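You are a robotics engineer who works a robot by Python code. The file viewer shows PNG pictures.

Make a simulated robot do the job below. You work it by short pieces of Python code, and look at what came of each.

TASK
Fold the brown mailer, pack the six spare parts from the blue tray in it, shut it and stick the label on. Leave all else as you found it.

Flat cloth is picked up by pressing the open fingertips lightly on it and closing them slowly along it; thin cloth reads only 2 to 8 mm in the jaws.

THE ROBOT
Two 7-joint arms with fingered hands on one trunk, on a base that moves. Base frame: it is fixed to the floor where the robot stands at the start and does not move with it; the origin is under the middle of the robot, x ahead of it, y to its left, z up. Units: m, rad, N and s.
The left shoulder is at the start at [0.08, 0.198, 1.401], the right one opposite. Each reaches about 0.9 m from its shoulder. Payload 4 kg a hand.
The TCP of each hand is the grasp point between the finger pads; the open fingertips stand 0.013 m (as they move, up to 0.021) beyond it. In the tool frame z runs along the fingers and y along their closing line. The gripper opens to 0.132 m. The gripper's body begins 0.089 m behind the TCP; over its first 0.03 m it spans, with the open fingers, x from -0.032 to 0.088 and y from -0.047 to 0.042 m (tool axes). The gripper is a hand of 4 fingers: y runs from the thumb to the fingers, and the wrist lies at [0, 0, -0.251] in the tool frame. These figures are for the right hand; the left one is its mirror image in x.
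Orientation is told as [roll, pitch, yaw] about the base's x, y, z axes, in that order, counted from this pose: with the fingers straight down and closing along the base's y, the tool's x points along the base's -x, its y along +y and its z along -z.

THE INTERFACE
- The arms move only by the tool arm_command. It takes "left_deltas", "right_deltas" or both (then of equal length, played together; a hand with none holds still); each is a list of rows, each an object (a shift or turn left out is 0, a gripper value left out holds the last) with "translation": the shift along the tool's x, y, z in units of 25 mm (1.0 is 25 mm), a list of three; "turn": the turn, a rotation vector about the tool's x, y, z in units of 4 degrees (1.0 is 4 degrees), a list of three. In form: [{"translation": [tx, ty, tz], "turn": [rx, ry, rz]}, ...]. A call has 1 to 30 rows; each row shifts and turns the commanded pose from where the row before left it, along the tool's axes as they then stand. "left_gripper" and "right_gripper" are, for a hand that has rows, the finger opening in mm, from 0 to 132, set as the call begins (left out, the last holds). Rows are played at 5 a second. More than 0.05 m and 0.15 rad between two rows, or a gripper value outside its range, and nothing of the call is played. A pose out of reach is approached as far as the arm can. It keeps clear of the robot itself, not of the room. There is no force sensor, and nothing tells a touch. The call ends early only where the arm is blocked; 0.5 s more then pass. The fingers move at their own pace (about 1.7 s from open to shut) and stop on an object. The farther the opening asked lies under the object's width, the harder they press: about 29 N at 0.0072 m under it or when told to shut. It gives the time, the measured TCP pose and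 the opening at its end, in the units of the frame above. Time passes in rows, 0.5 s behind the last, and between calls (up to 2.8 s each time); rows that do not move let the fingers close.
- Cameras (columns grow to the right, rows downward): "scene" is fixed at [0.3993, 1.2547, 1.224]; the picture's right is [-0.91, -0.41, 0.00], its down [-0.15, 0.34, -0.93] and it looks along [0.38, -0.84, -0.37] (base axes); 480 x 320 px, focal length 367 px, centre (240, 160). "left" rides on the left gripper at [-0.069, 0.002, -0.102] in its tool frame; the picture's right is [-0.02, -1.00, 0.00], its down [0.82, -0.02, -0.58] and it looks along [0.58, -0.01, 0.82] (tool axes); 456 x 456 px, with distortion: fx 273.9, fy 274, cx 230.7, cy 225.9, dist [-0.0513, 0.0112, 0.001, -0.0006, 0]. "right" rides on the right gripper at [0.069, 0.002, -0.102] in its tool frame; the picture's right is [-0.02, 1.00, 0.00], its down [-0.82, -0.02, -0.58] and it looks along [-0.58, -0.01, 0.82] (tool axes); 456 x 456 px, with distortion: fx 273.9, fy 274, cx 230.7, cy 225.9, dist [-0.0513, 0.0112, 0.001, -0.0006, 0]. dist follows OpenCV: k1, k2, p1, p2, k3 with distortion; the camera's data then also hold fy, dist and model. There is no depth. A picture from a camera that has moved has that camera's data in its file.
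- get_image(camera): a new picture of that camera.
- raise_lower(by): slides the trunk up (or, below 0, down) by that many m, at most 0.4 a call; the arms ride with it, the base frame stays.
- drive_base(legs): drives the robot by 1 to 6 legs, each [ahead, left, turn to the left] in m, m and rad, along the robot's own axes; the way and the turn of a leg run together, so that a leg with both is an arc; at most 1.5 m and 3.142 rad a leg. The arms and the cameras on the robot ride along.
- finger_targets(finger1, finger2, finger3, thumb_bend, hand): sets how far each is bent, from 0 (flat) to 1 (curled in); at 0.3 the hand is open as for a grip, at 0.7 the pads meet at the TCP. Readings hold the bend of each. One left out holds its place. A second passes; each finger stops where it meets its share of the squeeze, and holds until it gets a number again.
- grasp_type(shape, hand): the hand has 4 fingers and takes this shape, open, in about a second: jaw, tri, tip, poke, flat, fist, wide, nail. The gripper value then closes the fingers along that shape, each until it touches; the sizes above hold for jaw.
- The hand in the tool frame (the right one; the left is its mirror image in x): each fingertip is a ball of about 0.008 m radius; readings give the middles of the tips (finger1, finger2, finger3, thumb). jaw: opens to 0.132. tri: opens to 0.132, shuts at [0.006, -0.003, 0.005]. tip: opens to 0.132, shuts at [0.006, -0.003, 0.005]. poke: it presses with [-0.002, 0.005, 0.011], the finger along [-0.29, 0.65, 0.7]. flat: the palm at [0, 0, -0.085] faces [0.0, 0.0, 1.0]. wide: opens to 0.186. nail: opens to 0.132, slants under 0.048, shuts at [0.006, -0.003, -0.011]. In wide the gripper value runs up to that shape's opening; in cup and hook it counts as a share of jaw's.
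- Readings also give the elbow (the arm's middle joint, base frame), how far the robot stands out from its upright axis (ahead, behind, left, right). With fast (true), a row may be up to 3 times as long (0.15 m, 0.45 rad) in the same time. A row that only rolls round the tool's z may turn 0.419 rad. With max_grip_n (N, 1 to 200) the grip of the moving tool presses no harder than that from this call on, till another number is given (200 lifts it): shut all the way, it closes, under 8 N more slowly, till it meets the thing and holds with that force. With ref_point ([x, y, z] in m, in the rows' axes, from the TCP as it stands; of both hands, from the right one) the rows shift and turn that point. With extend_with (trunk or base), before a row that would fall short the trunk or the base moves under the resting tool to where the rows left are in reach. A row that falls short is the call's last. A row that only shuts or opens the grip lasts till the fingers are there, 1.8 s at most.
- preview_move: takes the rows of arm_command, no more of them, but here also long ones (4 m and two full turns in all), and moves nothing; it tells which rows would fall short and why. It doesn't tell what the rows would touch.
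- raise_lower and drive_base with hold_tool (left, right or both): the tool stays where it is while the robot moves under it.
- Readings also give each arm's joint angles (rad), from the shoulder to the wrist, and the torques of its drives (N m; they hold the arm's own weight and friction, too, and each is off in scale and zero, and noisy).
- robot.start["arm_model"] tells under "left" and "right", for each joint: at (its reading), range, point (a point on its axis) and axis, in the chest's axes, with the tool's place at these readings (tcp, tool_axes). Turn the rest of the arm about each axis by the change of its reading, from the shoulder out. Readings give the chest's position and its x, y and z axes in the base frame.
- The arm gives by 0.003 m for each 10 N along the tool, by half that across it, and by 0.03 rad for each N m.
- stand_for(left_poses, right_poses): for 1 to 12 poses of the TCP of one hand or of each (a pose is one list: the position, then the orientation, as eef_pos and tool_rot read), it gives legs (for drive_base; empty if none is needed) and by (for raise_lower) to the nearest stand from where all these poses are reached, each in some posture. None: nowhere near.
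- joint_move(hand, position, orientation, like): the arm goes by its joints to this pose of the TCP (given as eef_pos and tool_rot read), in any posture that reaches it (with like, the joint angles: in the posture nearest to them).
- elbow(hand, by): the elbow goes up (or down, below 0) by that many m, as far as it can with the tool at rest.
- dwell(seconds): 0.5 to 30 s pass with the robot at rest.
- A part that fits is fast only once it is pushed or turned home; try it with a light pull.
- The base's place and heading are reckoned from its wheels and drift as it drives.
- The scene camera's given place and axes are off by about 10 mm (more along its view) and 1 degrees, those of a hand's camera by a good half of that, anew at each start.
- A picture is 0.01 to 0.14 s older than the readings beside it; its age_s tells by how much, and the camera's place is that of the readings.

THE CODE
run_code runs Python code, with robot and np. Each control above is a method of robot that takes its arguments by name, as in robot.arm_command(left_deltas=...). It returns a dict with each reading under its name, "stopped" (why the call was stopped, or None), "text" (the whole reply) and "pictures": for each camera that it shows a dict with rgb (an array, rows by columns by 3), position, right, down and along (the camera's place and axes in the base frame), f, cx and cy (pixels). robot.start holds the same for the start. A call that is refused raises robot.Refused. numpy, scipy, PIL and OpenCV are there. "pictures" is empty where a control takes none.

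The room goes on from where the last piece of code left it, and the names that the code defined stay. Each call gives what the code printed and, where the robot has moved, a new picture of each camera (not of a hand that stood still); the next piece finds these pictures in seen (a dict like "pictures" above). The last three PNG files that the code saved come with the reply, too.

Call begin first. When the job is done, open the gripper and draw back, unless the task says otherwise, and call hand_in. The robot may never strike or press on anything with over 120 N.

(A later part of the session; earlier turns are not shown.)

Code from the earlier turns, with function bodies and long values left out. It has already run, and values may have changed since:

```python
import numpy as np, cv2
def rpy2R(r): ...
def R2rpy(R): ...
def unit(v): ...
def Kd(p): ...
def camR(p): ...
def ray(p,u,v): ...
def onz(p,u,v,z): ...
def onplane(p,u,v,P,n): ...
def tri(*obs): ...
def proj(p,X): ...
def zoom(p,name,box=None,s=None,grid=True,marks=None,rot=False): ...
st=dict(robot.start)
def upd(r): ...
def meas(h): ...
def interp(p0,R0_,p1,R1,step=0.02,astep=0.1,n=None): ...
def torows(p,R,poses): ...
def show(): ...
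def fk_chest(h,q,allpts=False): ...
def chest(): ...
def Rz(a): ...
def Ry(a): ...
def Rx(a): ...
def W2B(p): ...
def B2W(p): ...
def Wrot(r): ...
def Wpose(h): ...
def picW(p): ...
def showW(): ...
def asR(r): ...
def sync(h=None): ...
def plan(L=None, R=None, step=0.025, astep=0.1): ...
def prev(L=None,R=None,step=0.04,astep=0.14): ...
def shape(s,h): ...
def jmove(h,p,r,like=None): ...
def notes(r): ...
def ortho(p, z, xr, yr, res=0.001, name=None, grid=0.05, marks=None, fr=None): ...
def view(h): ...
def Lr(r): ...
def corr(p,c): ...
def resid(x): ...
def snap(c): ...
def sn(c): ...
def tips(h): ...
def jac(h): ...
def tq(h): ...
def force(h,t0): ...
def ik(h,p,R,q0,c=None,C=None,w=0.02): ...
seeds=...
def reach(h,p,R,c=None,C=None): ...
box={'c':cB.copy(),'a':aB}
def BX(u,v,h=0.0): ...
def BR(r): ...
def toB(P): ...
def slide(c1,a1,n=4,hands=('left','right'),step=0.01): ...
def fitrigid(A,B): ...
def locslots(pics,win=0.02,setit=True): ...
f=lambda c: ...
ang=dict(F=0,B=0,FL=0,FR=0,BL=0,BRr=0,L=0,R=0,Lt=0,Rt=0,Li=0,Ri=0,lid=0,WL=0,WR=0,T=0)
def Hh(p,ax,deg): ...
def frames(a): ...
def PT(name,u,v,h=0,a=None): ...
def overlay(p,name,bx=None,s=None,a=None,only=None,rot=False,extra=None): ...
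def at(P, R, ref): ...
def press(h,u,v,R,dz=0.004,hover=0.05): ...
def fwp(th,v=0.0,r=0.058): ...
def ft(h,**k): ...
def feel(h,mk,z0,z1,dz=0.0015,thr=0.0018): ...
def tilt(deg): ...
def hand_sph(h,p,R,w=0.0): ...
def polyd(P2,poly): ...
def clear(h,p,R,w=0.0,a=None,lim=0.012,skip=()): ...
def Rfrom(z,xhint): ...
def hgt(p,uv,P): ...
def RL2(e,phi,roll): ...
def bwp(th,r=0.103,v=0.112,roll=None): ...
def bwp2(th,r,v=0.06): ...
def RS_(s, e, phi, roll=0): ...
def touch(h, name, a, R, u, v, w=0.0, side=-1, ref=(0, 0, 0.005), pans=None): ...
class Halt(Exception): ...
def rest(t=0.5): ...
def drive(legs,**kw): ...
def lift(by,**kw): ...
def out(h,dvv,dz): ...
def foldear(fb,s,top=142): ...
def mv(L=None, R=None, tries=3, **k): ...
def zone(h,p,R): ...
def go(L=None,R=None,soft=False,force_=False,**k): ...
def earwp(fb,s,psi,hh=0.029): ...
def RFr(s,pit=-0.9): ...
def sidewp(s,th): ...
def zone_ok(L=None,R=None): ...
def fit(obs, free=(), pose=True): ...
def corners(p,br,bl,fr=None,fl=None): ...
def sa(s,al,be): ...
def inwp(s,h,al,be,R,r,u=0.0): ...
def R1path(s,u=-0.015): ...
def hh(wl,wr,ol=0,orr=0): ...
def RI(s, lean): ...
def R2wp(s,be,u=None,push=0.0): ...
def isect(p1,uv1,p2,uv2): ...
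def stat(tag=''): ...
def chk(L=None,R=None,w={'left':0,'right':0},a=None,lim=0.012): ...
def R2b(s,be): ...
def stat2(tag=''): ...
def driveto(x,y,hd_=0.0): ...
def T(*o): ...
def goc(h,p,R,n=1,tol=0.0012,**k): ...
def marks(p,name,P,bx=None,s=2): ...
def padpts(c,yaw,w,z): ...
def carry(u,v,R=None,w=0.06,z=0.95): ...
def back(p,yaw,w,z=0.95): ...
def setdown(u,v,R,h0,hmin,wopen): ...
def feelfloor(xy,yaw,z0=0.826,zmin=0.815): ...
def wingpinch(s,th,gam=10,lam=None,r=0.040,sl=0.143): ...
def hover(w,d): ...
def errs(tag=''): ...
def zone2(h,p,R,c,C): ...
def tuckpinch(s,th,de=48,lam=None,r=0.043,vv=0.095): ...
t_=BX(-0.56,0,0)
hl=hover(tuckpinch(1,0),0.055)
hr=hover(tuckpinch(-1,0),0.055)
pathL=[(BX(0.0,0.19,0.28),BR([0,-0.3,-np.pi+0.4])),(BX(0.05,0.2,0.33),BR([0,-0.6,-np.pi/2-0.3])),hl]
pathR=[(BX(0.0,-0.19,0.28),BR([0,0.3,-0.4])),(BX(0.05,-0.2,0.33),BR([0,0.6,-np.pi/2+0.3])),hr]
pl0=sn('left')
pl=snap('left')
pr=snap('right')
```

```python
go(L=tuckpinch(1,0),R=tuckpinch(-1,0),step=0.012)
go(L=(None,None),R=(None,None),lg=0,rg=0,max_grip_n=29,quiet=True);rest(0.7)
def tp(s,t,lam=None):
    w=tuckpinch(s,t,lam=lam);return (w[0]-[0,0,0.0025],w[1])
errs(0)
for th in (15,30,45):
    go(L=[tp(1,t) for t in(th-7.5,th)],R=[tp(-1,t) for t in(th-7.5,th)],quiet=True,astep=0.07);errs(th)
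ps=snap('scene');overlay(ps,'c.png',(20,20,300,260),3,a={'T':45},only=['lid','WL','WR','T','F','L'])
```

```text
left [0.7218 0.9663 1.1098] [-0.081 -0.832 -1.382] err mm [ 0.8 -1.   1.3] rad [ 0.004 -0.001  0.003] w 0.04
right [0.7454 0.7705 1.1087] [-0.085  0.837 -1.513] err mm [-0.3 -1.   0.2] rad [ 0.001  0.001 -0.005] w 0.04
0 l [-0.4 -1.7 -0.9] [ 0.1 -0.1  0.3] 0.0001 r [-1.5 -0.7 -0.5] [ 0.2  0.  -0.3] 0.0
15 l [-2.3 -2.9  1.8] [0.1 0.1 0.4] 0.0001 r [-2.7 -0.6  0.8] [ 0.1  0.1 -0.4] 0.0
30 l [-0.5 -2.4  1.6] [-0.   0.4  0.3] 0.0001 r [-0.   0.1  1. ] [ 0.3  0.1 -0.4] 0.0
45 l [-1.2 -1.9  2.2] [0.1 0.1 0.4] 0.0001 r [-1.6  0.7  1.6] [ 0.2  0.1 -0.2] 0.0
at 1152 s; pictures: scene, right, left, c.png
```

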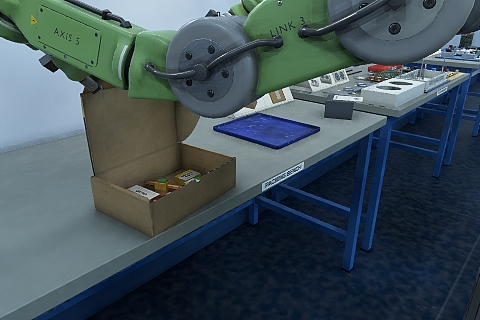

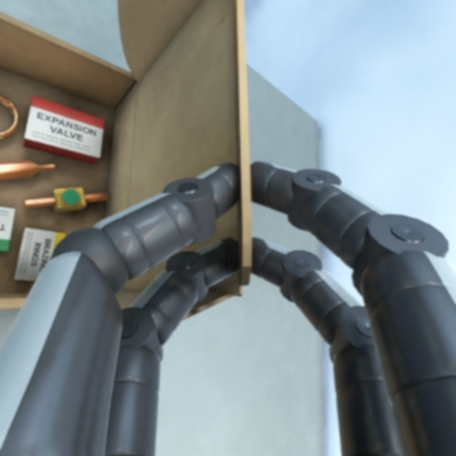

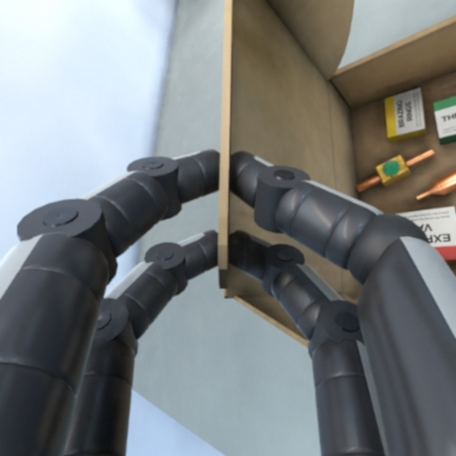

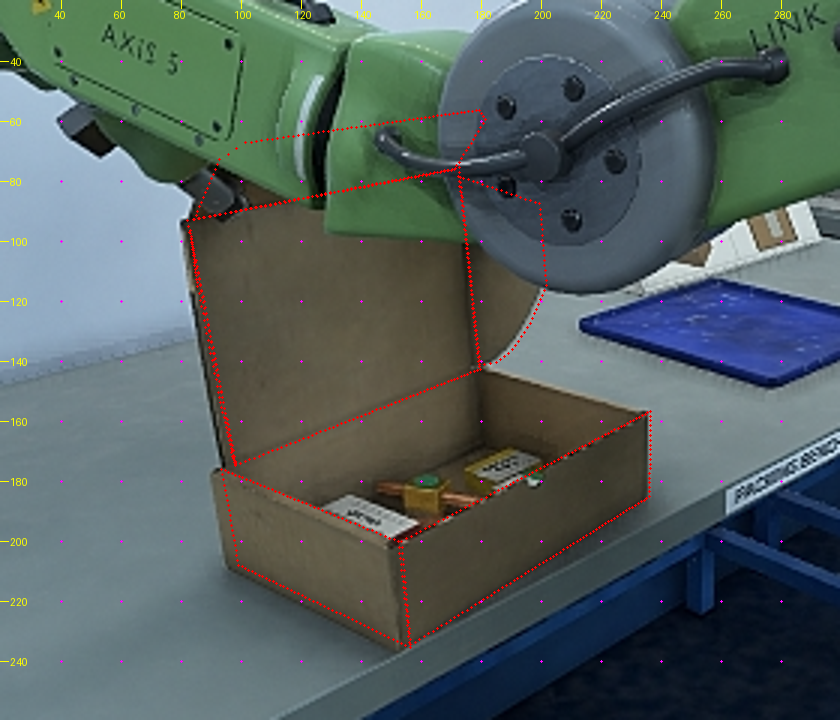

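```python
for th in (60,75,85,93):
    go(L=[tp(1,t) for t in(th-6,th)],R=[tp(-1,t) for t in(th-6,th)],quiet=True,astep=0.07);errs(th)
rest(1.0)
pl=snap('left');overlay(pl,'b.png',None,2,only=['lid','WL','WR','T'],a={'T':93})
pr=snap('right');overlay(pr,'a.png',None,2,only=['lid','WR','WL','T'],a={'T':93})
```

```text
60 l [-2.2 -1.6  1.8] [0.2 0.4 0.4] 0.0001 r [-2.7  0.1  1.2] [ 0.3 -0.2 -0.2] 0.0
75 l [-0.4 -1.3  1.3] [0.1 0.  0.2] 0.0001 r [-2.1 -0.9  1. ] [0.2 0.3 0. ] 0.0
85 l [-0.7 -2.3  0.4] [-0.2  0.2  0.2] 0.0001 r [-0.6 -0.7  0.7] [ 0.5  0.  -0.1] 0.0
93 l [-0.1 -2.7 -0.5] [0.1 0.4 0.2] 0.0001 r [-1.4  0.1 -0.2] [0.2 0.1 0. ] 0.0
at 1158 s; pictures: scene, right, left, b.png, a.png
```

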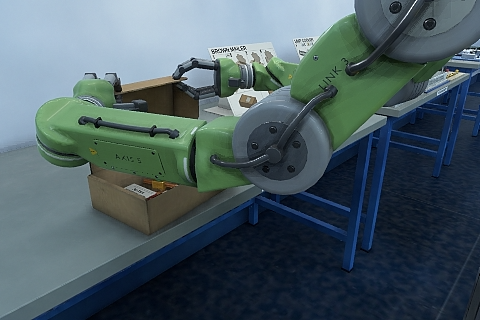

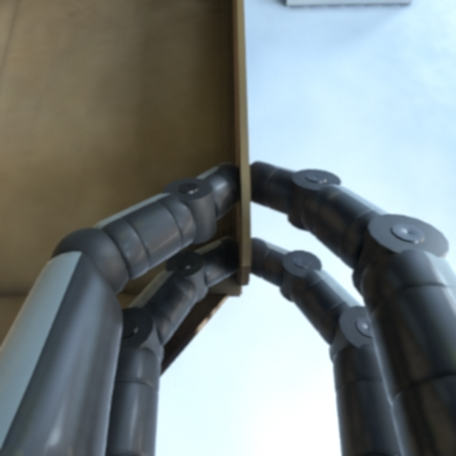

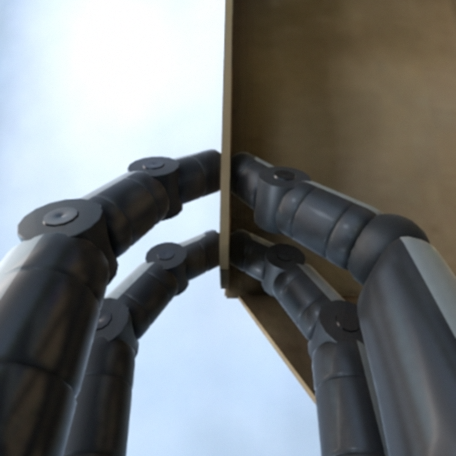

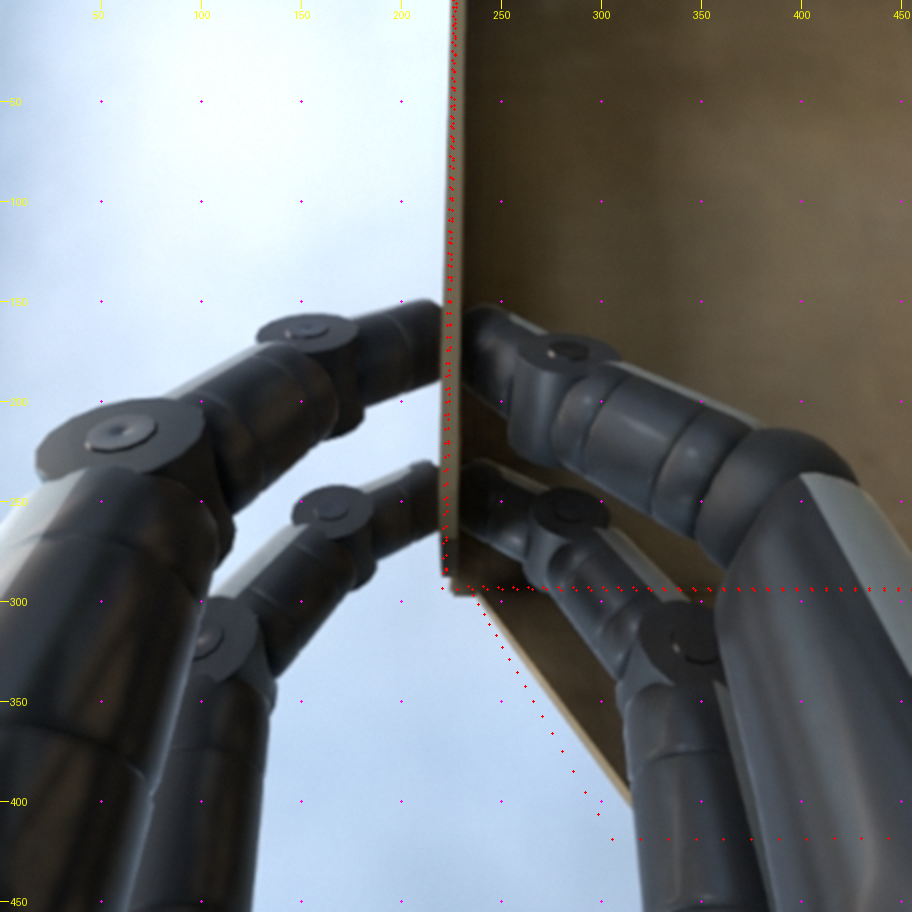

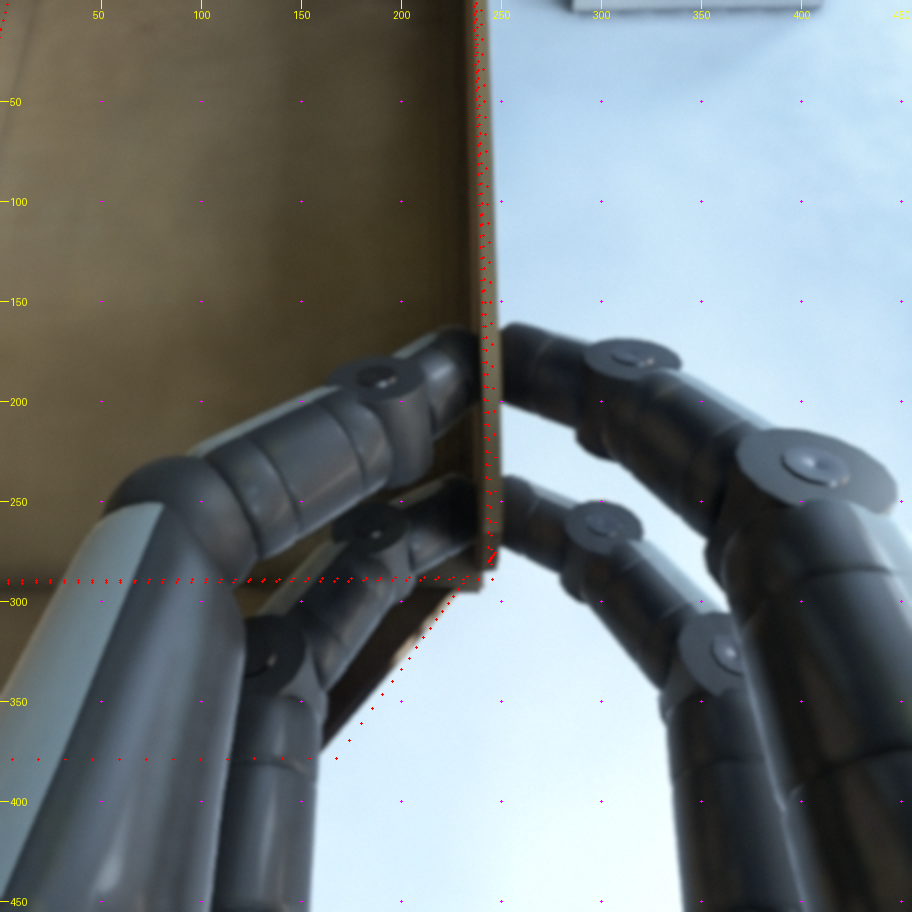

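```python
for th in (75,57):
    go(L=[tuckpinch(1,t) for t in(th+9,th)],R=[tuckpinch(-1,t) for t in(th+9,th)],quiet=True,astep=0.08)
go(L=(None,None),R=(None,None),lg=40,rg=40,quiet=True,max_grip_n=200);rest(0.7)
go(L=hover(tuckpinch(1,56),0.06),R=hover(tuckpinch(-1,56),0.06),step=0.012);rest(1.0)
ang['T']=54
pl=snap('left');overlay(pl,'b.png',None,2,only=['lid','WL','WR','T','Lt','Rt','base'])
pr=snap('right');overlay(pr,'a.png',None,2,only=['lid','WR','WL','T','Lt','Rt','base'])
```

```text
left [0.6449 1.0003 1.1166] [ 1.102 -0.46  -2.164] err mm [ 0.4 -2.3  2.1] rad [ 0.004 -0.004  0.006] w 0.0408
right [0.6804 0.7169 1.1144] [ 1.103  0.461 -0.722] err mm [ 0.1 -1.3 -0.1] rad [-0.002 -0.005 -0.002] w 0.0394
at 1166 s; pictures: scene, right, left, b.png, a.png
```

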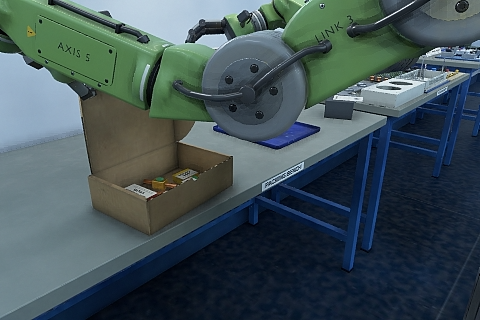

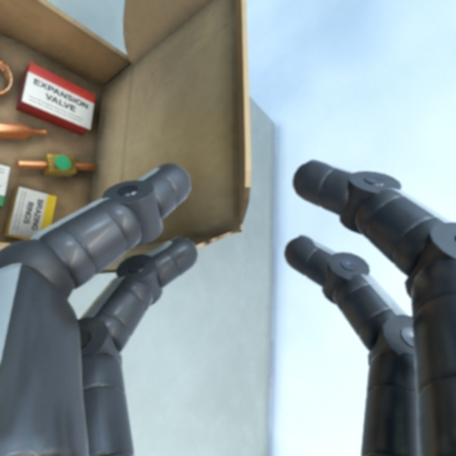

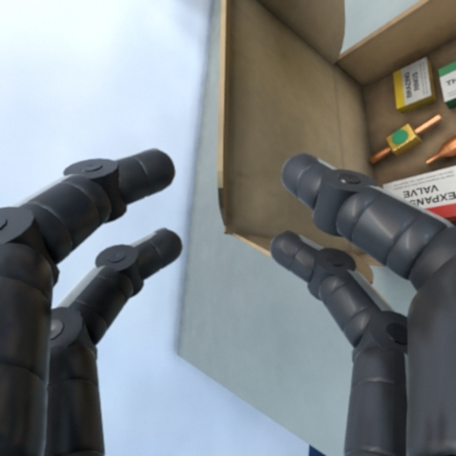

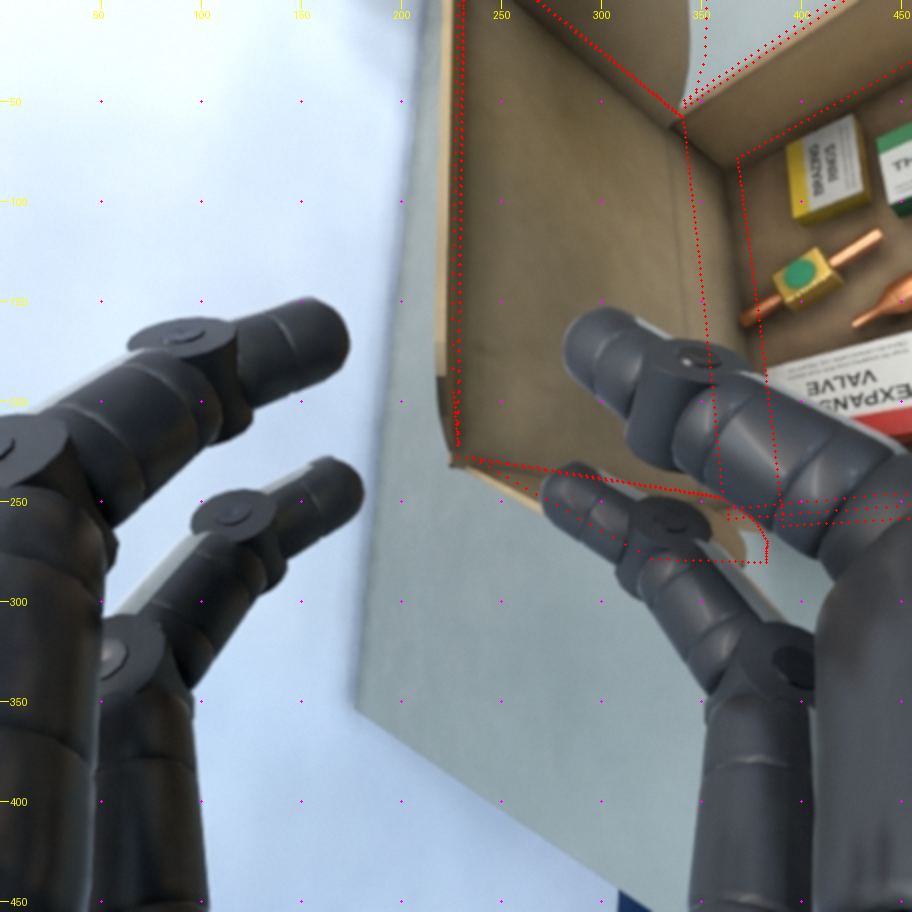

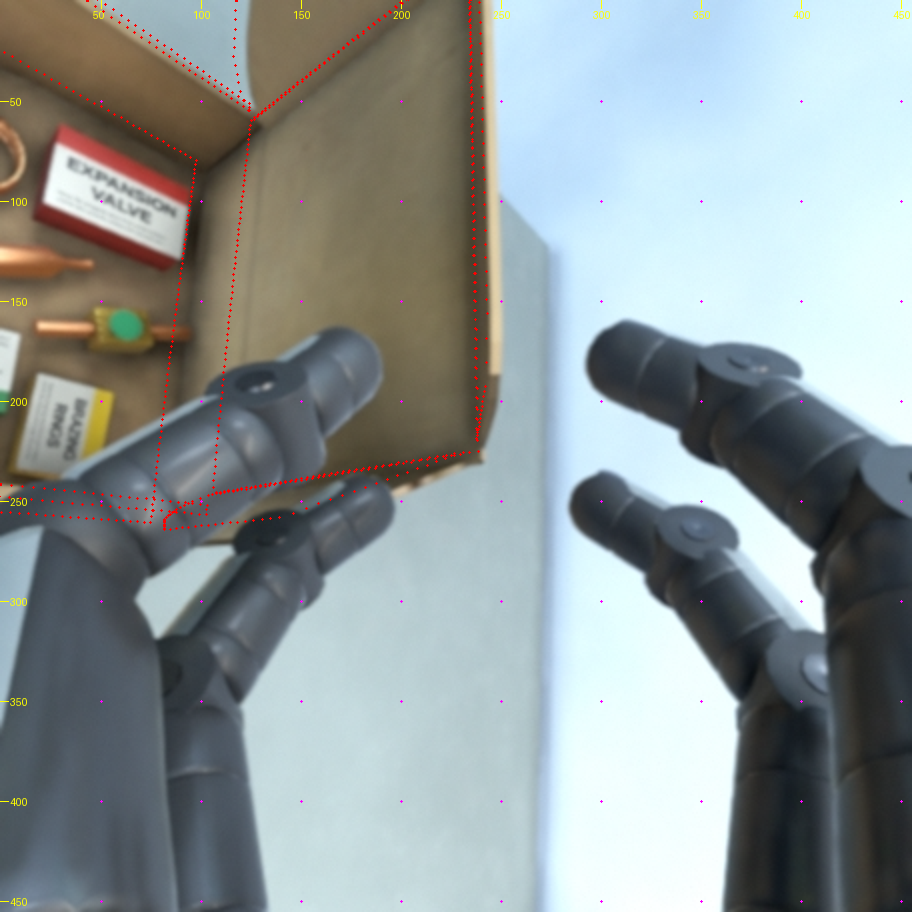

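```python
fit([(pl,(225,232),'lid',(0.351,0.128)),(pl,(362,83),'base',(0.0925,-0.1315)),(pl,(337,61),'B',(0.171,-0.130)),(pl,(219,187),'T',(0.423,0.108)),(pr,(240.5,230),'lid',(0.351,-0.128)),(pr,(102,84),'base',(0.0925,0.1315)),(pr,(129,61),'B',(0.171,0.130)),(pr,(247,186),'T',(0.423,-0.108))],free=('lid','T'))
dv=Rz(box['a'])[:,1];du=Rz(box['a'])[:,0];RB=BR([0,0,0])
def vgrip(s,lam,th,psi,w,sl=0.128,r=0.043,e=0.0):
    # front finger pair on the wing's outer face (r from the crease), rear pair toward the lid's outer face; psi: hand turned toward the lid's inner side
    n='WL' if s>0 else 'WR';a={**ang,n:th,'lid':lam};M=frames(a);Rb=Rz(box['a'])
    es=Rb@M['lid'][:3,0];ed=Rb@M['lid'][:3,2];ev=s*Rb[:,1];p_,e_=np.radians([psi,e])
    z=(-np.cos(p_)*ev+np.sin(p_)*ed)*np.cos(e_)-np.sin(e_)*es;R=Rfrom(z,-s*es)
    front=np.cos(p_)*ed+np.sin(p_)*ev
    F=PT(n,0.171+sl,s*(0.128+r),-0.0017-0.008,a)
    return (F-front*(w/2+0.008)-0.005*R[:,2],R)
for lam,th,psi,w in [(1,58,0,60),(1,80,5,56),(1,98,15,50),(1,98,24,42),(30,98,24,42),(62,98,24,42)]:
    W_=vgrip(1,lam,th,psi,w/1000);t_=toB(W_[0]+np.array([[0,y*(w/2000+0.008),0.005] for y in(1,-1)])@W_[1].T)
    print(lam,th,psi,w,toB(W_[0]).round(3),t_.round(3).tolist(),clear('left',*W_,w/1000,a={'WL':th,'lid':lam}))
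for dist in (0.42,0.46):
  for cz in (1.40,1.32):
    for s,h in((1,'left'),):
        c=BX(-dist,0,0);c[2]=cz;C=Rz(box['a']);q=np.array([0.4,0,1.1,0.3,1.6,-2.2,0.3]);s_=''
        for lam,th,psi,w in [(1,58,0,60),(1,98,24,42),(15,98,24,42),(30,98,24,42),(45,98,24,42),(62,98,24,42)]:
            W_=vgrip(s,lam,th,psi,w/1000);q,e,pts=ik(h,*W_,q,c,C);z_=zone2(h,*W_,c,C)
            if lam in(1,30,62): s_+=' | %d e%d q5 %.1f q6 %.2f q7 %.1f rho %.2f D %.2f'%(lam,e*1000,q[4],q[5],q[6],z_[0],z_[2])
        print(dist,cz,h[0],s_)
```

```text
box [0.6319 0.8564] 0.127 {'lid': np.float64(-9.3), 'T': np.float64(69.5)} res [-13.9   1.2   4.    1.4   1.3  -2.3   1.8 -11.   14.4   1.   -2.4   1.3
  -1.5  -1.    0.4 -11.6]
1 58 0 60 [0.1   0.163 0.206] [[0.138, 0.158, 0.206], [0.062, 0.158, 0.206]] {'WL': ('tip', 1)}
1 80 5 56 [0.089 0.146 0.206] [[0.124, 0.138, 0.206], [0.053, 0.144, 0.206]] {'WL': ('tip', 0)}
1 98 15 50 [0.083 0.127 0.206] [[0.113, 0.114, 0.206], [0.05, 0.131, 0.206]] {'lid': ('tip', 9), 'WL': ('tip', -1)}
1 98 24 42 [0.078 0.124 0.206] [[0.103, 0.107, 0.206], [0.05, 0.131, 0.206]] {'lid': ('tip', -2), 'WL': ('tip', -1)}
30 98 24 42 [0.018 0.124 0.183] [[0.039, 0.107, 0.195], [-0.007, 0.131, 0.169]] {'lid': ('tip', -2), 'WL': ('tip', -1)}
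62 98 24 42 [-0.026  0.124  0.127] [[-0.014, 0.107, 0.148], [-0.04, 0.131, 0.102]] {'lid': ('tip', -2), 'FL': ('fing0', 11), 'WL': ('tip', -1), 'L': ('fing0', 4), 'Lt': ('fing0', 4), 'Li': ('fing0', 5)}
0.42 1.4 l  | 1 e0 q5 2.4 q6 -2.62 q7 0.6 rho 0.49 D 0.63 | 1 e67 q5 2.3 q6 -2.62 q7 0.5 rho 0.54 D 0.67 | 30 e28 q5 2.0 q6 -2.59 q7 -0.3 rho 0.47 D 0.60 | 62 e65 q5 1.7 q6 -2.25 q7 -1.2 rho 0.40 D 0.55
0.42 1.32 l  | 1 e0 q5 2.6 q6 -2.70 q7 0.9 rho 0.49 D 0.58 | 1 e80 q5 2.6 q6 -2.70 q7 0.9 rho 0.54 D 0.63 | 30 e58 q5 2.3 q6 -2.70 q7 0.3 rho 0.47 D 0.55 | 62 e0 q5 2.3 q6 -2.80 q7 -0.3 rho 0.40 D 0.50
0.46 1.4 l  | 1 e7 q5 2.3 q6 -2.49 q7 0.4 rho 0.53 D 0.66 | 1 e46 q5 2.4 q6 -2.83 q7 0.6 rho 0.58 D 0.70 | 30 e6 q5 2.0 q6 -2.55 q7 -0.3 rho 0.51 D 0.63 | 62 e46 q5 1.7 q6 -2.23 q7 -1.2 rho 0.43 D 0.58
0.46 1.32 l  | 1 e0 q5 2.5 q6 -2.61 q7 0.8 rho 0.53 D 0.61 | 1 e78 q5 2.4 q6 -2.61 q7 0.6 rho 0.58 D 0.66 | 30 e56 q5 2.3 q6 -2.84 q7 0.2 rho 0.51 D 0.59 | 62 e90 q5 2.0 q6 -2.59 q7 -0.7 rho 0.43 D 0.53
at 1166 s; pictures: none, as the robot has not moved
```

```python
ang.update(lid=0,T=52)
fit([(pl,(225,232),'lid',(0.351,0.128)),(pl,(362,83),'base',(0.0925,-0.1315)),(pl,(337,61),'B',(0.171,-0.130)),(pr,(240.5,230),'lid',(0.351,-0.128)),(pr,(102,84),'base',(0.0925,0.1315)),(pr,(129,61),'B',(0.171,0.130))],free=('lid',))
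for T_ in (46,49,52): print(T_,proj(pl,PT('T',0.423,0.10,0,{**ang,'T':T_})).round(1),proj(pr,PT('T',0.423,-0.10,0,{**ang,'T':T_})).round(1))
dv=Rz(box['a'])[:,1];du=Rz(box['a'])[:,0];RB=BR([0,0,0])
seeds['left'].append([0.4,0,1.1,0.3,1.6,-2.2,0.3]);seeds['right'].append([0.4,0,1.1,0.3,1.6,-2.2,0.3])
for dist in (0.44,):
  for cz in (1.42,1.36):
    c=BX(-dist,0,0);c[2]=cz;C=Rz(box['a'])
    for e_ in (0,15,30):
      s_=''
      for lam,psi in [(1,-10),(1,0),(20,0),(40,10),(62,24)]:
        W_=vgrip(1,lam,98,psi,0.045,e=e_);q,e,pts=reach('left',*W_,c,C);z_=zone2('left',*W_,c,C)
        s_+=' | %d,%d e%d q6 %.2f q7 %.1f r %.2f'%(lam,psi,e*1000,q[5],q[6],z_[0])
      print(dist,cz,e_,s_)
```

```text
box [0.6346 0.8567] 0.128 {'lid': np.float64(-1.5)} res [-0.3 -3.3  2.1  2.4 -0.6 -1.   1.8 -3.8 -0.8  2.1  0.2  0.2]
46 [[203.6 147.2]] [[264.9 146.5]]
49 [[210.8 146.9]] [[258.  146.2]]
52 [[218.1 146.7]] [[251.  146.1]]
0.44 1.42 0  | 1,-10 e0 q6 -2.30 q7 0.4 r 0.44 | 1,0 e0 q6 -2.48 q7 0.4 r 0.48 | 20,0 e0 q6 -2.57 q7 0.2 r 0.44 | 40,10 e0 q6 -2.72 q7 -0.1 r 0.44 | 62,24 e0 q6 -2.62 q7 -0.5 r 0.41
0.44 1.42 15  | 1,-10 e0 q6 -2.19 q7 0.5 r 0.44 | 1,0 e0 q6 -2.36 q7 0.5 r 0.48 | 20,0 e0 q6 -2.36 q7 0.2 r 0.42 | 40,10 e0 q6 -2.43 q7 -0.1 r 0.39 | 62,24 e0 q6 -2.32 q7 -0.6 r 0.36
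0.44 1.42 30  | 1,-10 e0 q6 -2.15 q7 0.6 r 0.43 | 1,0 e0 q6 -2.30 q7 0.6 r 0.47 | 20,0 e0 q6 -2.20 q7 0.3 r 0.39 | 40,10 e0 q6 -2.16 q7 -0.2 r 0.34 | 62,24 e0 q6 -1.99 q7 -0.7 r 0.29
0.44 1.36 0  | 1,-10 e0 q6 -2.33 q7 0.6 r 0.44 | 1,0 e0 q6 -2.55 q7 0.7 r 0.48 | 20,0 e0 q6 -2.65 q7 0.5 r 0.44 | 40,10 e0 q6 -2.84 q7 0.2 r 0.44 | 62,24 e0 q6 -2.83 q7 -0.2 r 0.41
0.44 1.36 15  | 1,-10 e0 q6 -2.27 q7 0.7 r 0.44 | 1,0 e0 q6 -2.46 q7 0.7 r 0.48 | 20,0 e0 q6 -2.45 q7 0.4 r 0.42 | 40,10 e0 q6 -2.55 q7 0.1 r 0.39 | 62,24 e0 q6 -2.47 q7 -0.4 r 0.36
0.44 1.36 30  | 1,-10 e0 q6 -2.26 q7 0.8 r 0.43 | 1,0 e0 q6 -2.43 q7 0.8 r 0.47 | 20,0 e0 q6 -2.31 q7 0.5 r 0.39 | 40,10 e0 q6 -2.28 q7 0.0 r 0.34 | 62,24 e0 q6 -2.12 q7 -0.5 r 0.29
at 1166 s; pictures: none, as the robot has not moved
```

```python
def vgrip(s,lam,th,psi,w,sl=0.126,r=0.040,e=8.0):
    n='WL' if s>0 else 'WR';h='left' if s>0 else 'right';a={**ang,n:th,'lid':lam};M=frames(a);Rb=Rz(box['a'])
    es=Rb@M['lid'][:3,0];ed=Rb@M['lid'][:3,2];ev=s*Rb[:,1];p_,e_=np.radians([psi,e])
    z=(-np.cos(p_)*ev+np.sin(p_)*ed)*np.cos(e_)-np.sin(e_)*es;R=Rfrom(z,-s*es)
    front=np.cos(p_)*ed+np.sin(p_)*ev
    F=PT(n,0.171+sl+0.018,s*(0.128+r),-0.0017-0.008,a)
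    return (F-front*(w/2+0.008)-0.005*R[:,2]+s*0.018*R[:,0],R)
ang['T']=51
sl_=vgrip(1,0,58,-12,0.05);sr_=vgrip(-1,0,58,-12,0.05);print(toB(sl_[0]),clear('left',*sl_,0.05,a={'WL':58}))
pathL=[(BX(0.0,0.22,0.29),None),(BX(-0.02,0.25,0.21),sl_[1])];pathR=[(BX(0.0,-0.22,0.29),None),(BX(-0.02,-0.25,0.21),sr_[1])]
chk(L=pathL,R=pathR,w={'left':0.05,'right':0.05})
if prev(L=pathL,R=pathR) and zone_ok(L=pathL,R=pathR):
    go(L=pathL,R=pathR,lg=50,rg=50)
    t_=BX(-0.45,0,0);driveto(t_[0],t_[1],box['a']);showW()
    pl=snap('left');overlay(pl,'b.png',None,2,only=['lid','WL','WR','T','Lt','L','Rt','F'])
    pr=snap('right');overlay(pr,'a.png',None,2,only=['lid','WR','WL','T','Lt','R','Rt','F'])
```

```text
[0.09711566 0.170899   0.20501311] {'WL': ('tip', -1)}
n 20 {'hh': (265, 'tip', 'tip', 0)}
every row is in reach
left [0.584  1.1013 1.0152] [-0.094 -1.424 -1.135] err mm [ 1.2 -0.7  0.9] rad [ 0.004 -0.002  0.005] w 0.0504
right [0.6464 0.6034 1.0143] [-0.122  1.432 -1.768] err mm [-0.3 -2.8 -0. ] rad [ 0.005 -0.001  0.005] w 0.0501
left [0.6928 1.1214 1.0162] [-0.089 -1.424 -1.134] w 0.0504 q [0.628, 0.417, 0.641, 0.147, 2.206, -2.431, 0.497]
right [0.7599 0.6278 1.015 ] [-0.113  1.431 -1.754] w 0.0501 q [0.623, 0.449, 0.6, 0.141, 2.213, -2.445, 0.496]
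base [0.191 0.799] 0.134 chest z 1.4009 t 1172.7
at 1173 s; pictures: scene, right, left, b.png, a.png
```

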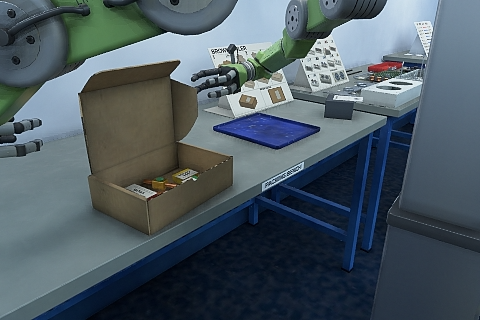

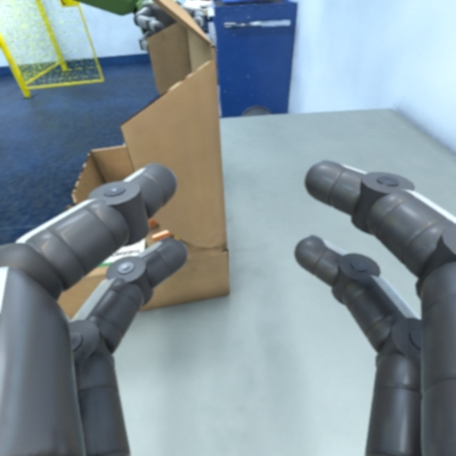

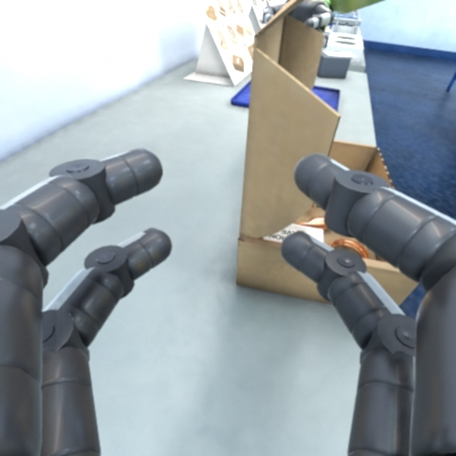

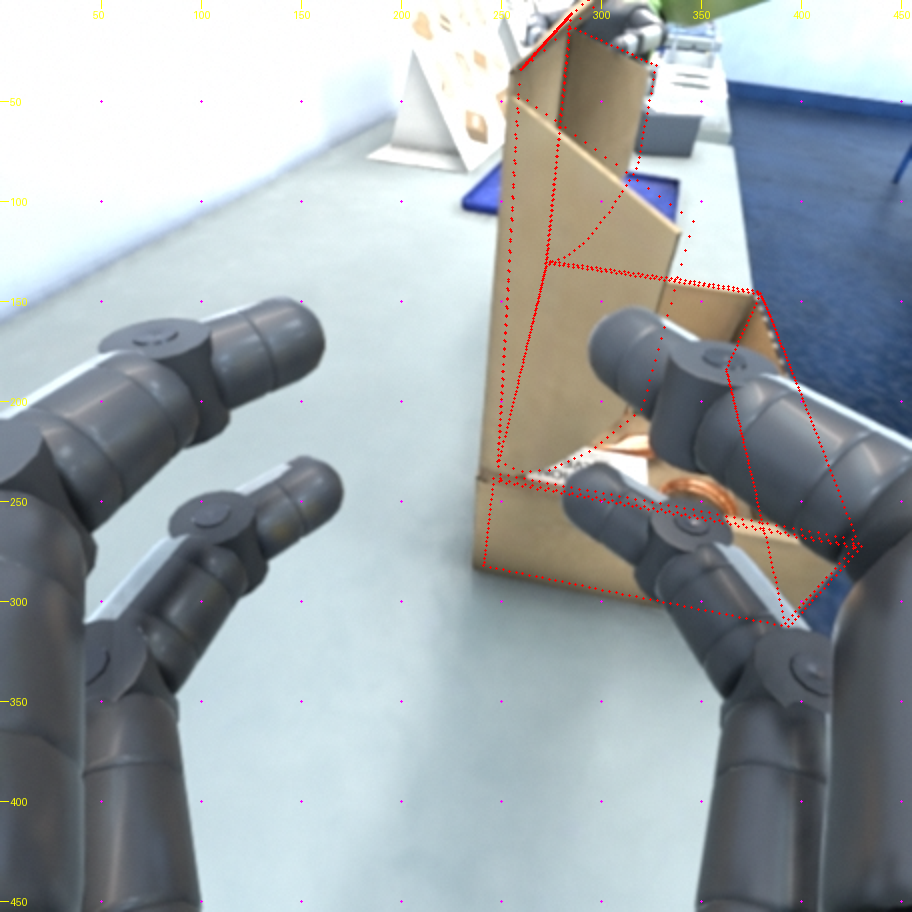

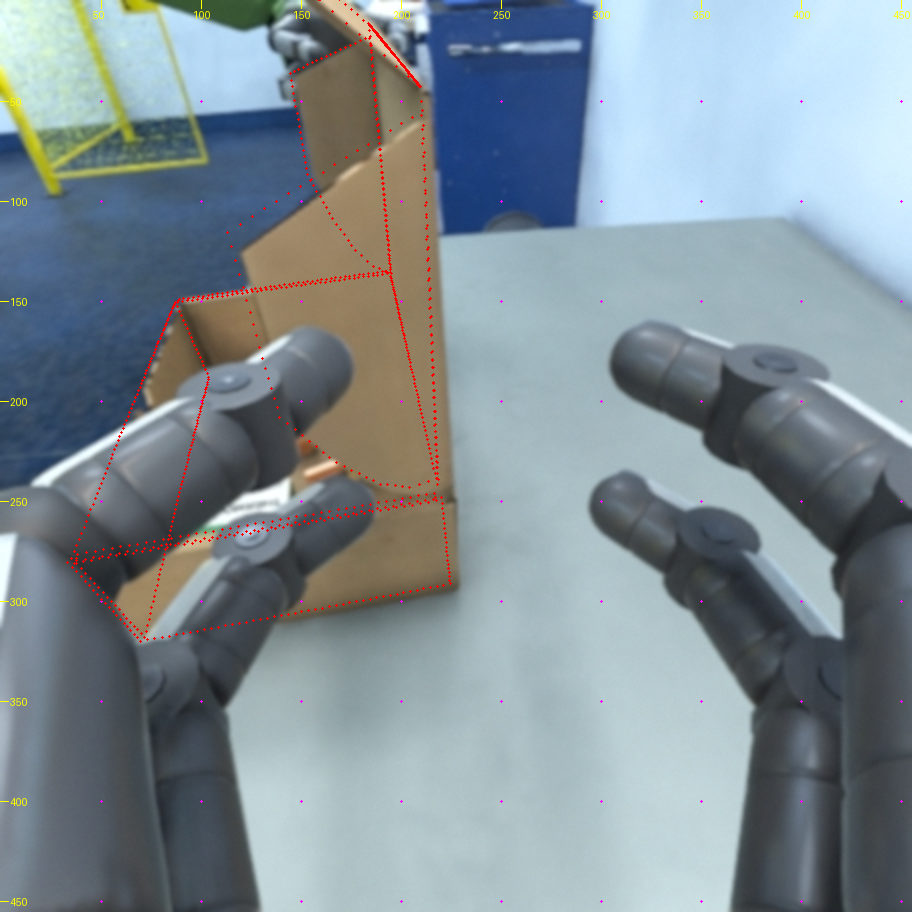

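```python
fit([(pl,(236,283),'base',(0.094,0.1405)),(pl,(237,239),'L',(0.094,0.219)),(pl,(254.5,36),'lid',(0.351,0.128)),(pl,(339.5,115),'WL',(0.32,0.198)),(pl,(378,147),'F',(-0.171,-0.138)),
     (pr,(228.5,293),'base',(0.094,-0.1405)),(pr,(228,250),'R',(0.094,-0.219)),(pr,(213.5,46),'lid',(0.351,-0.128)),(pr,(120.5,126),'WR',(0.32,-0.198)),(pr,(91,150),'F',(-0.171,0.138))],free=('lid','WL','WR'))
dv=Rz(box['a'])[:,1];du=Rz(box['a'])[:,0];RB=BR([0,0,0])
l0=ang['lid']
SEQ=[(l0,50,-12),(l0,62,-12),(l0,75,-10),(l0+2,88,-8),(5,100,-6),(15,102,-3),(25,102,1),(35,102,7),(45,102,13),(54,102,19),(62,100,23)]
PL=[vgrip(1,*a_,0.05) for a_ in SEQ];PR=[vgrip(-1,*a_,0.05) for a_ in SEQ]
for a_,w in zip(SEQ,PL): print(a_,toB(w[0]).round(3),clear('left',*w,0.05,a={'lid':a_[0],'WL':a_[1]},lim=0.01))
print(prev(L=PL,R=PR),zone_ok(L=PL,R=PR))
```

```text
box [0.6408 0.8572] 0.1205 {'lid': np.float64(0.1), 'WL': np.float64(56.0), 'WR': np.float64(57.4)} res [-1.2 -1.4  1.9 -2.2  2.1 -2.2 -1.2 -2.7 -1.3 -1.4  1.5 -0.6 -1.7 -2.
 -3.1 -3.2  1.6 -2.6  0.7 -0.8]
(np.float64(0.1), 50, -12) [0.101 0.175 0.205] {'WL': ('tip', 2)}
(np.float64(0.1), 62, -12) [0.095 0.169 0.205] {'WL': ('tip', 1)}
(np.float64(0.1), 75, -10) [0.09  0.16  0.205] {'WL': ('tip', 1)}
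(np.float64(2.1), 88, -8) [0.083 0.15  0.205] {'WL': ('tip', 0)}
(5, 100, -6) [0.076 0.141 0.204] {'WL': ('tip', 0)}
(15, 102, -3) [0.055 0.138 0.199] {'WL': ('tip', 0)}
(25, 102, 1) [0.035 0.135 0.191] {'WL': ('tip', 0)}
(35, 102, 7) [0.016 0.132 0.179] {'WL': ('tip', -1)}
(45, 102, 13) [0.    0.128 0.164] {'WL': ('tip', -1)}
(54, 102, 19) [-0.012  0.125  0.149] {'WL': ('tip', -1)}
(62, 100, 23) [-0.021  0.124  0.133] {'lid': ('tip', 9), 'WL': ('tip', -1), 'L': ('fing0', 9), 'Lt': ('fing0', 9)}
every row is in reach
True True
at 1173 s; pictures: scene
```

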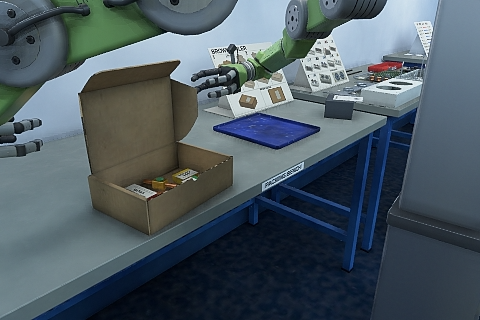

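```python
go(L=PL[0],R=PR[0],step=0.015,quiet=True);rest();tL0=tq('left');tR0=tq('right')
def frc(): return (force('left',tL0)@Rz(box['a'])).round(0),(force('right',tR0)@Rz(box['a'])).round(0)
for i in range(1,6):
    go(L=PL[i],R=PR[i],step=0.006,astep=0.06,quiet=True);errs(SEQ[i])
def look(lam,th=100,T_=51):
    global pl,pr,ps
    a={'lid':lam,'WL':th,'WR':th,'T':T_}
    pl=snap('left');overlay(pl,'b.png',None,2,only=['lid','WL','T','Lt','L','F'],a=a)
    pr=snap('right');overlay(pr,'a.png',None,2,only=['lid','WR','T','Rt','R','F'],a=a)
    ps=snap('scene');overlay(ps,'c.png',(40,40,280,260),4,a=a,only=['lid','WL','WR','T','F'])
look(15)
```

```text
(np.float64(0.1), 62, -12) l [ 0.1  3.  -0.7] [-0.  -0.1  0.2] 0.0504 r [ 2.1  0.9 -0.7] [-0.   0.2  0.3] 0.0501
(np.float64(0.1), 75, -10) l [ 0.8  2.5 -0.6] [-0.1  0.1 -0.1] 0.049 r [ 1.8  2.5 -0.2] [-0.1  0.3  0. ] 0.0497
(np.float64(2.1), 88, -8) l [ 1.2  2.7 -0.6] [0.  0.2 0.1] 0.0504 r [ 0.4  1.  -1.1] [ 0.1  0.1 -0.1] 0.0508
(5, 100, -6) l [ 0.4  1.1 -1.1] [-0.  -0.1 -0. ] 0.0497 r [ 0.7  0.3 -0.5] [0.1 0.2 0.2] 0.0499
(15, 102, -3) l [-0.1  1.3 -0.9] [ 0.1 -0.1  0.2] 0.0509 r [-0.4 -0.3 -1.4] [0.2 0.1 0.2] 0.0507
at 1181 s; pictures: scene, right, left, b.png, a.png, c.png
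```

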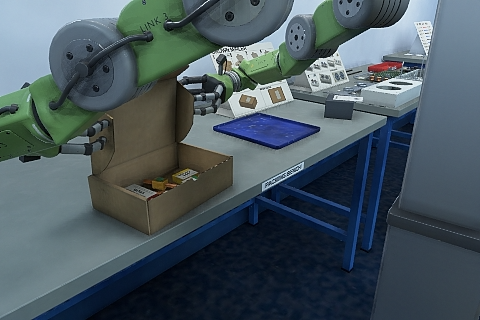

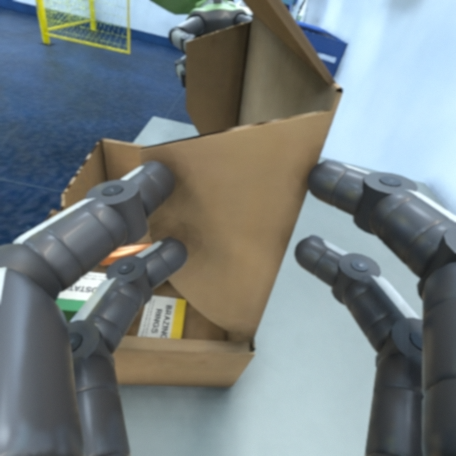

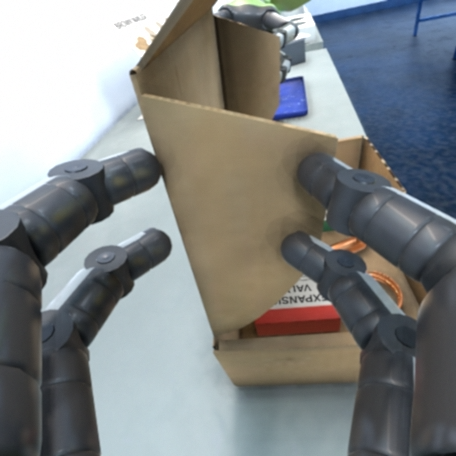

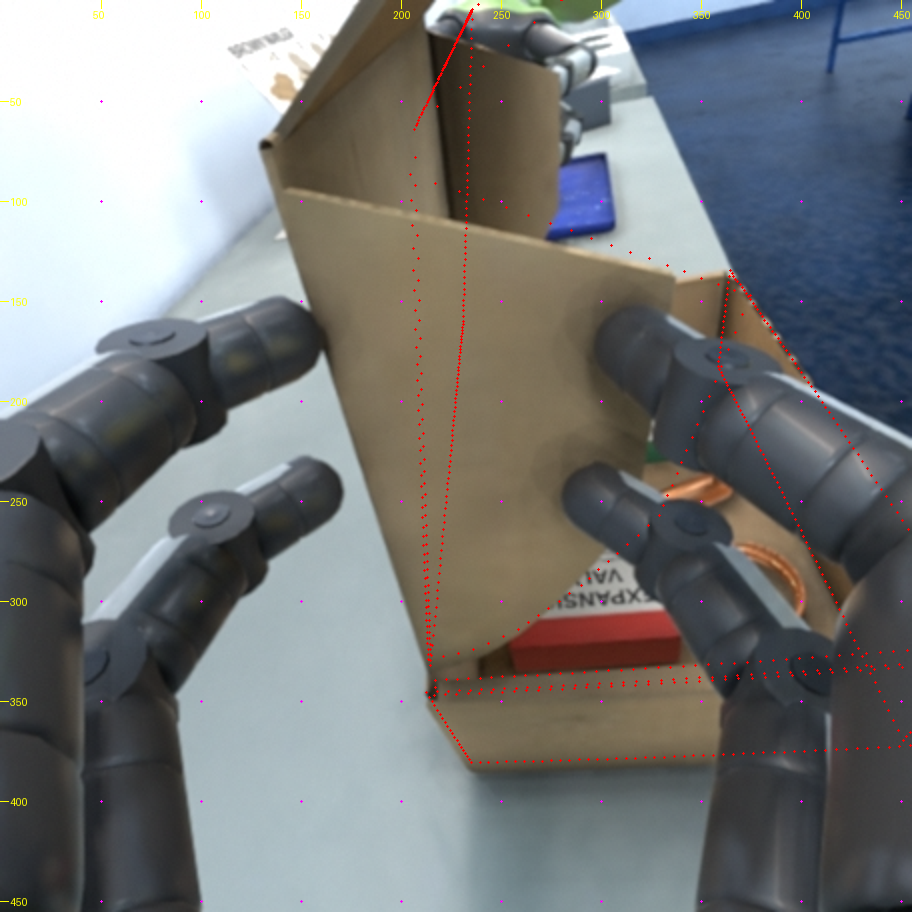

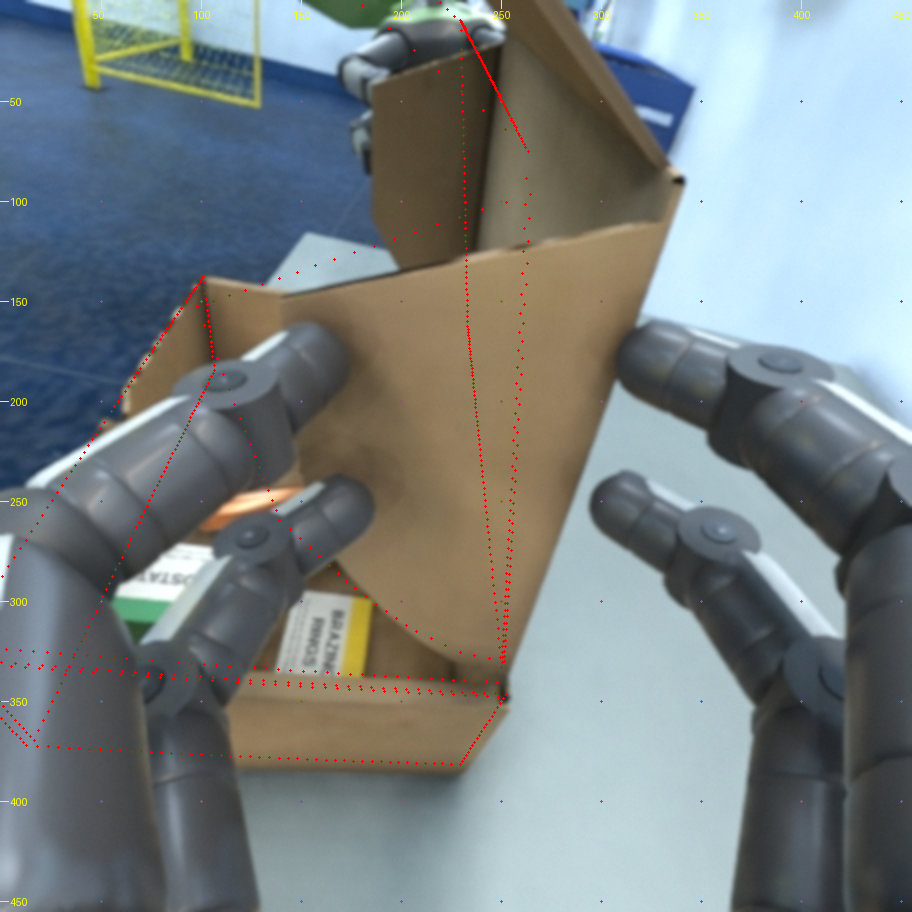

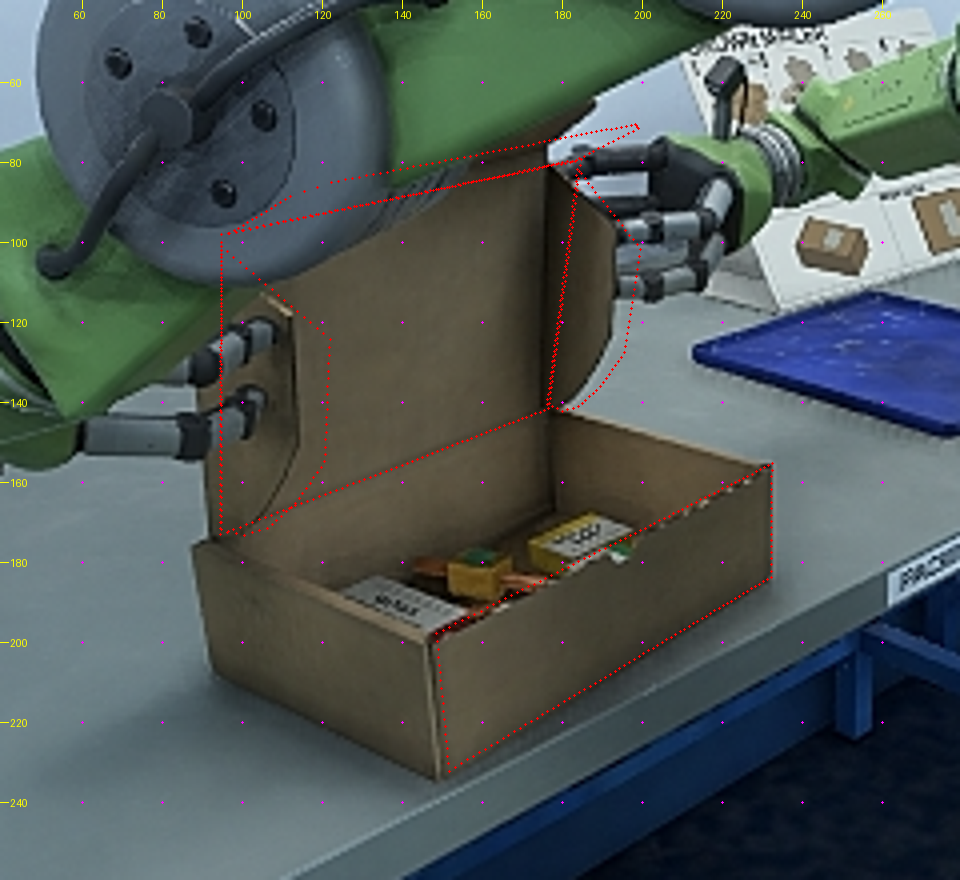

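```python
c_,a_=box['c'].copy(),box['a']
fit([(pl,(236,385),'base',(0.094,0.1405)),(pl,(213,352),'L',(0.094,0.219)),(pl,(131,72),'lid',(0.351,0.128)),(pl,(337,137),'WL',(0.32,0.198)),(pl,(363,136),'F',(-0.171,-0.138)),
     (pr,(231,386),'base',(0.094,-0.1405)),(pr,(254.5,354),'R',(0.094,-0.219)),(pr,(341,90),'lid',(0.351,-0.128)),(pr,(139,147),'WR',(0.32,-0.198)),(pr,(102,139),'F',(-0.171,0.138))],free=('lid','WL','WR'))
print(toB(tips('left')).round(3),toB(tips('right')).round(3))
for e_ in (8,16):
  for psi in (14,10):
    SEQ=[(6,101,-3,0.047),(6,101,psi,0.047),(15,101,psi+2,0.05),(25,101,psi+4,0.05)]
    PL=[vgrip(1,a[0],a[1],a[2],0.05,r=a[3],e=e_) for a in SEQ];PR=[vgrip(-1,a[0],a[1],a[2],0.05,r=a[3],e=e_) for a in SEQ]
    print(e_,psi,[clear('left',*w,0.05,a={'lid':a[0],'WL':a[1]},lim=0.01) for a,w in zip(SEQ,PL)])
    ok=prev(L=PL,R=PR)
```

```text
box [0.642  0.8561] 0.1267 {'lid': np.float64(7.2), 'WL': np.float64(91.3), 'WR': np.float64(91.3)} res [-2.3 -2.5 -1.9 -7.2 -1.1 -5.1  1.  -0.7 -0.8 -2.1  1.9 -1.2  2.1 -6.3
  2.  -9.6 -1.1 -0.5 -0.3 -1.5]
[[0.082 0.134 0.223]
 [0.091 0.14  0.189]
 [0.027 0.136 0.173]
 [0.017 0.13  0.208]] [[ 0.08  -0.131  0.223]
 [ 0.088 -0.136  0.188]
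 [ 0.024 -0.132  0.172]
 [ 0.017 -0.127  0.208]]
8 14 [{'lid': ('tip', 8), 'WL': ('tip', 0)}, {'lid': ('tip', 6), 'WL': ('tip', -1)}, {'lid': ('tip', 2), 'WL': ('tip', -1)}, {'lid': ('tip', 1), 'WL': ('tip', -1)}]
every row is in reach
8 10 [{'lid': ('tip', 8), 'WL': ('tip', 0)}, {'lid': ('tip', 7), 'WL': ('tip', -1)}, {'lid': ('tip', 3), 'WL': ('tip', -1)}, {'lid': ('tip', 3), 'WL': ('tip', -1)}]
every row is in reach
16 14 [{'lid': ('tip', 8), 'WL': ('tip', 0)}, {'lid': ('tip', 6), 'WL': ('tip', -1)}, {'lid': ('tip', 2), 'WL': ('tip', -1)}, {'lid': ('tip', 1), 'WL': ('tip', -1)}]
every row is in reach
16 10 [{'lid': ('tip', 8), 'WL': ('tip', 0)}, {'lid': ('tip', 7), 'WL': ('tip', -1)}, {'lid': ('tip', 3), 'WL': ('tip', -1)}, {'lid': ('tip', 3), 'WL': ('tip', -1)}]
every row is in reach
at 1181 s; pictures: scene
```

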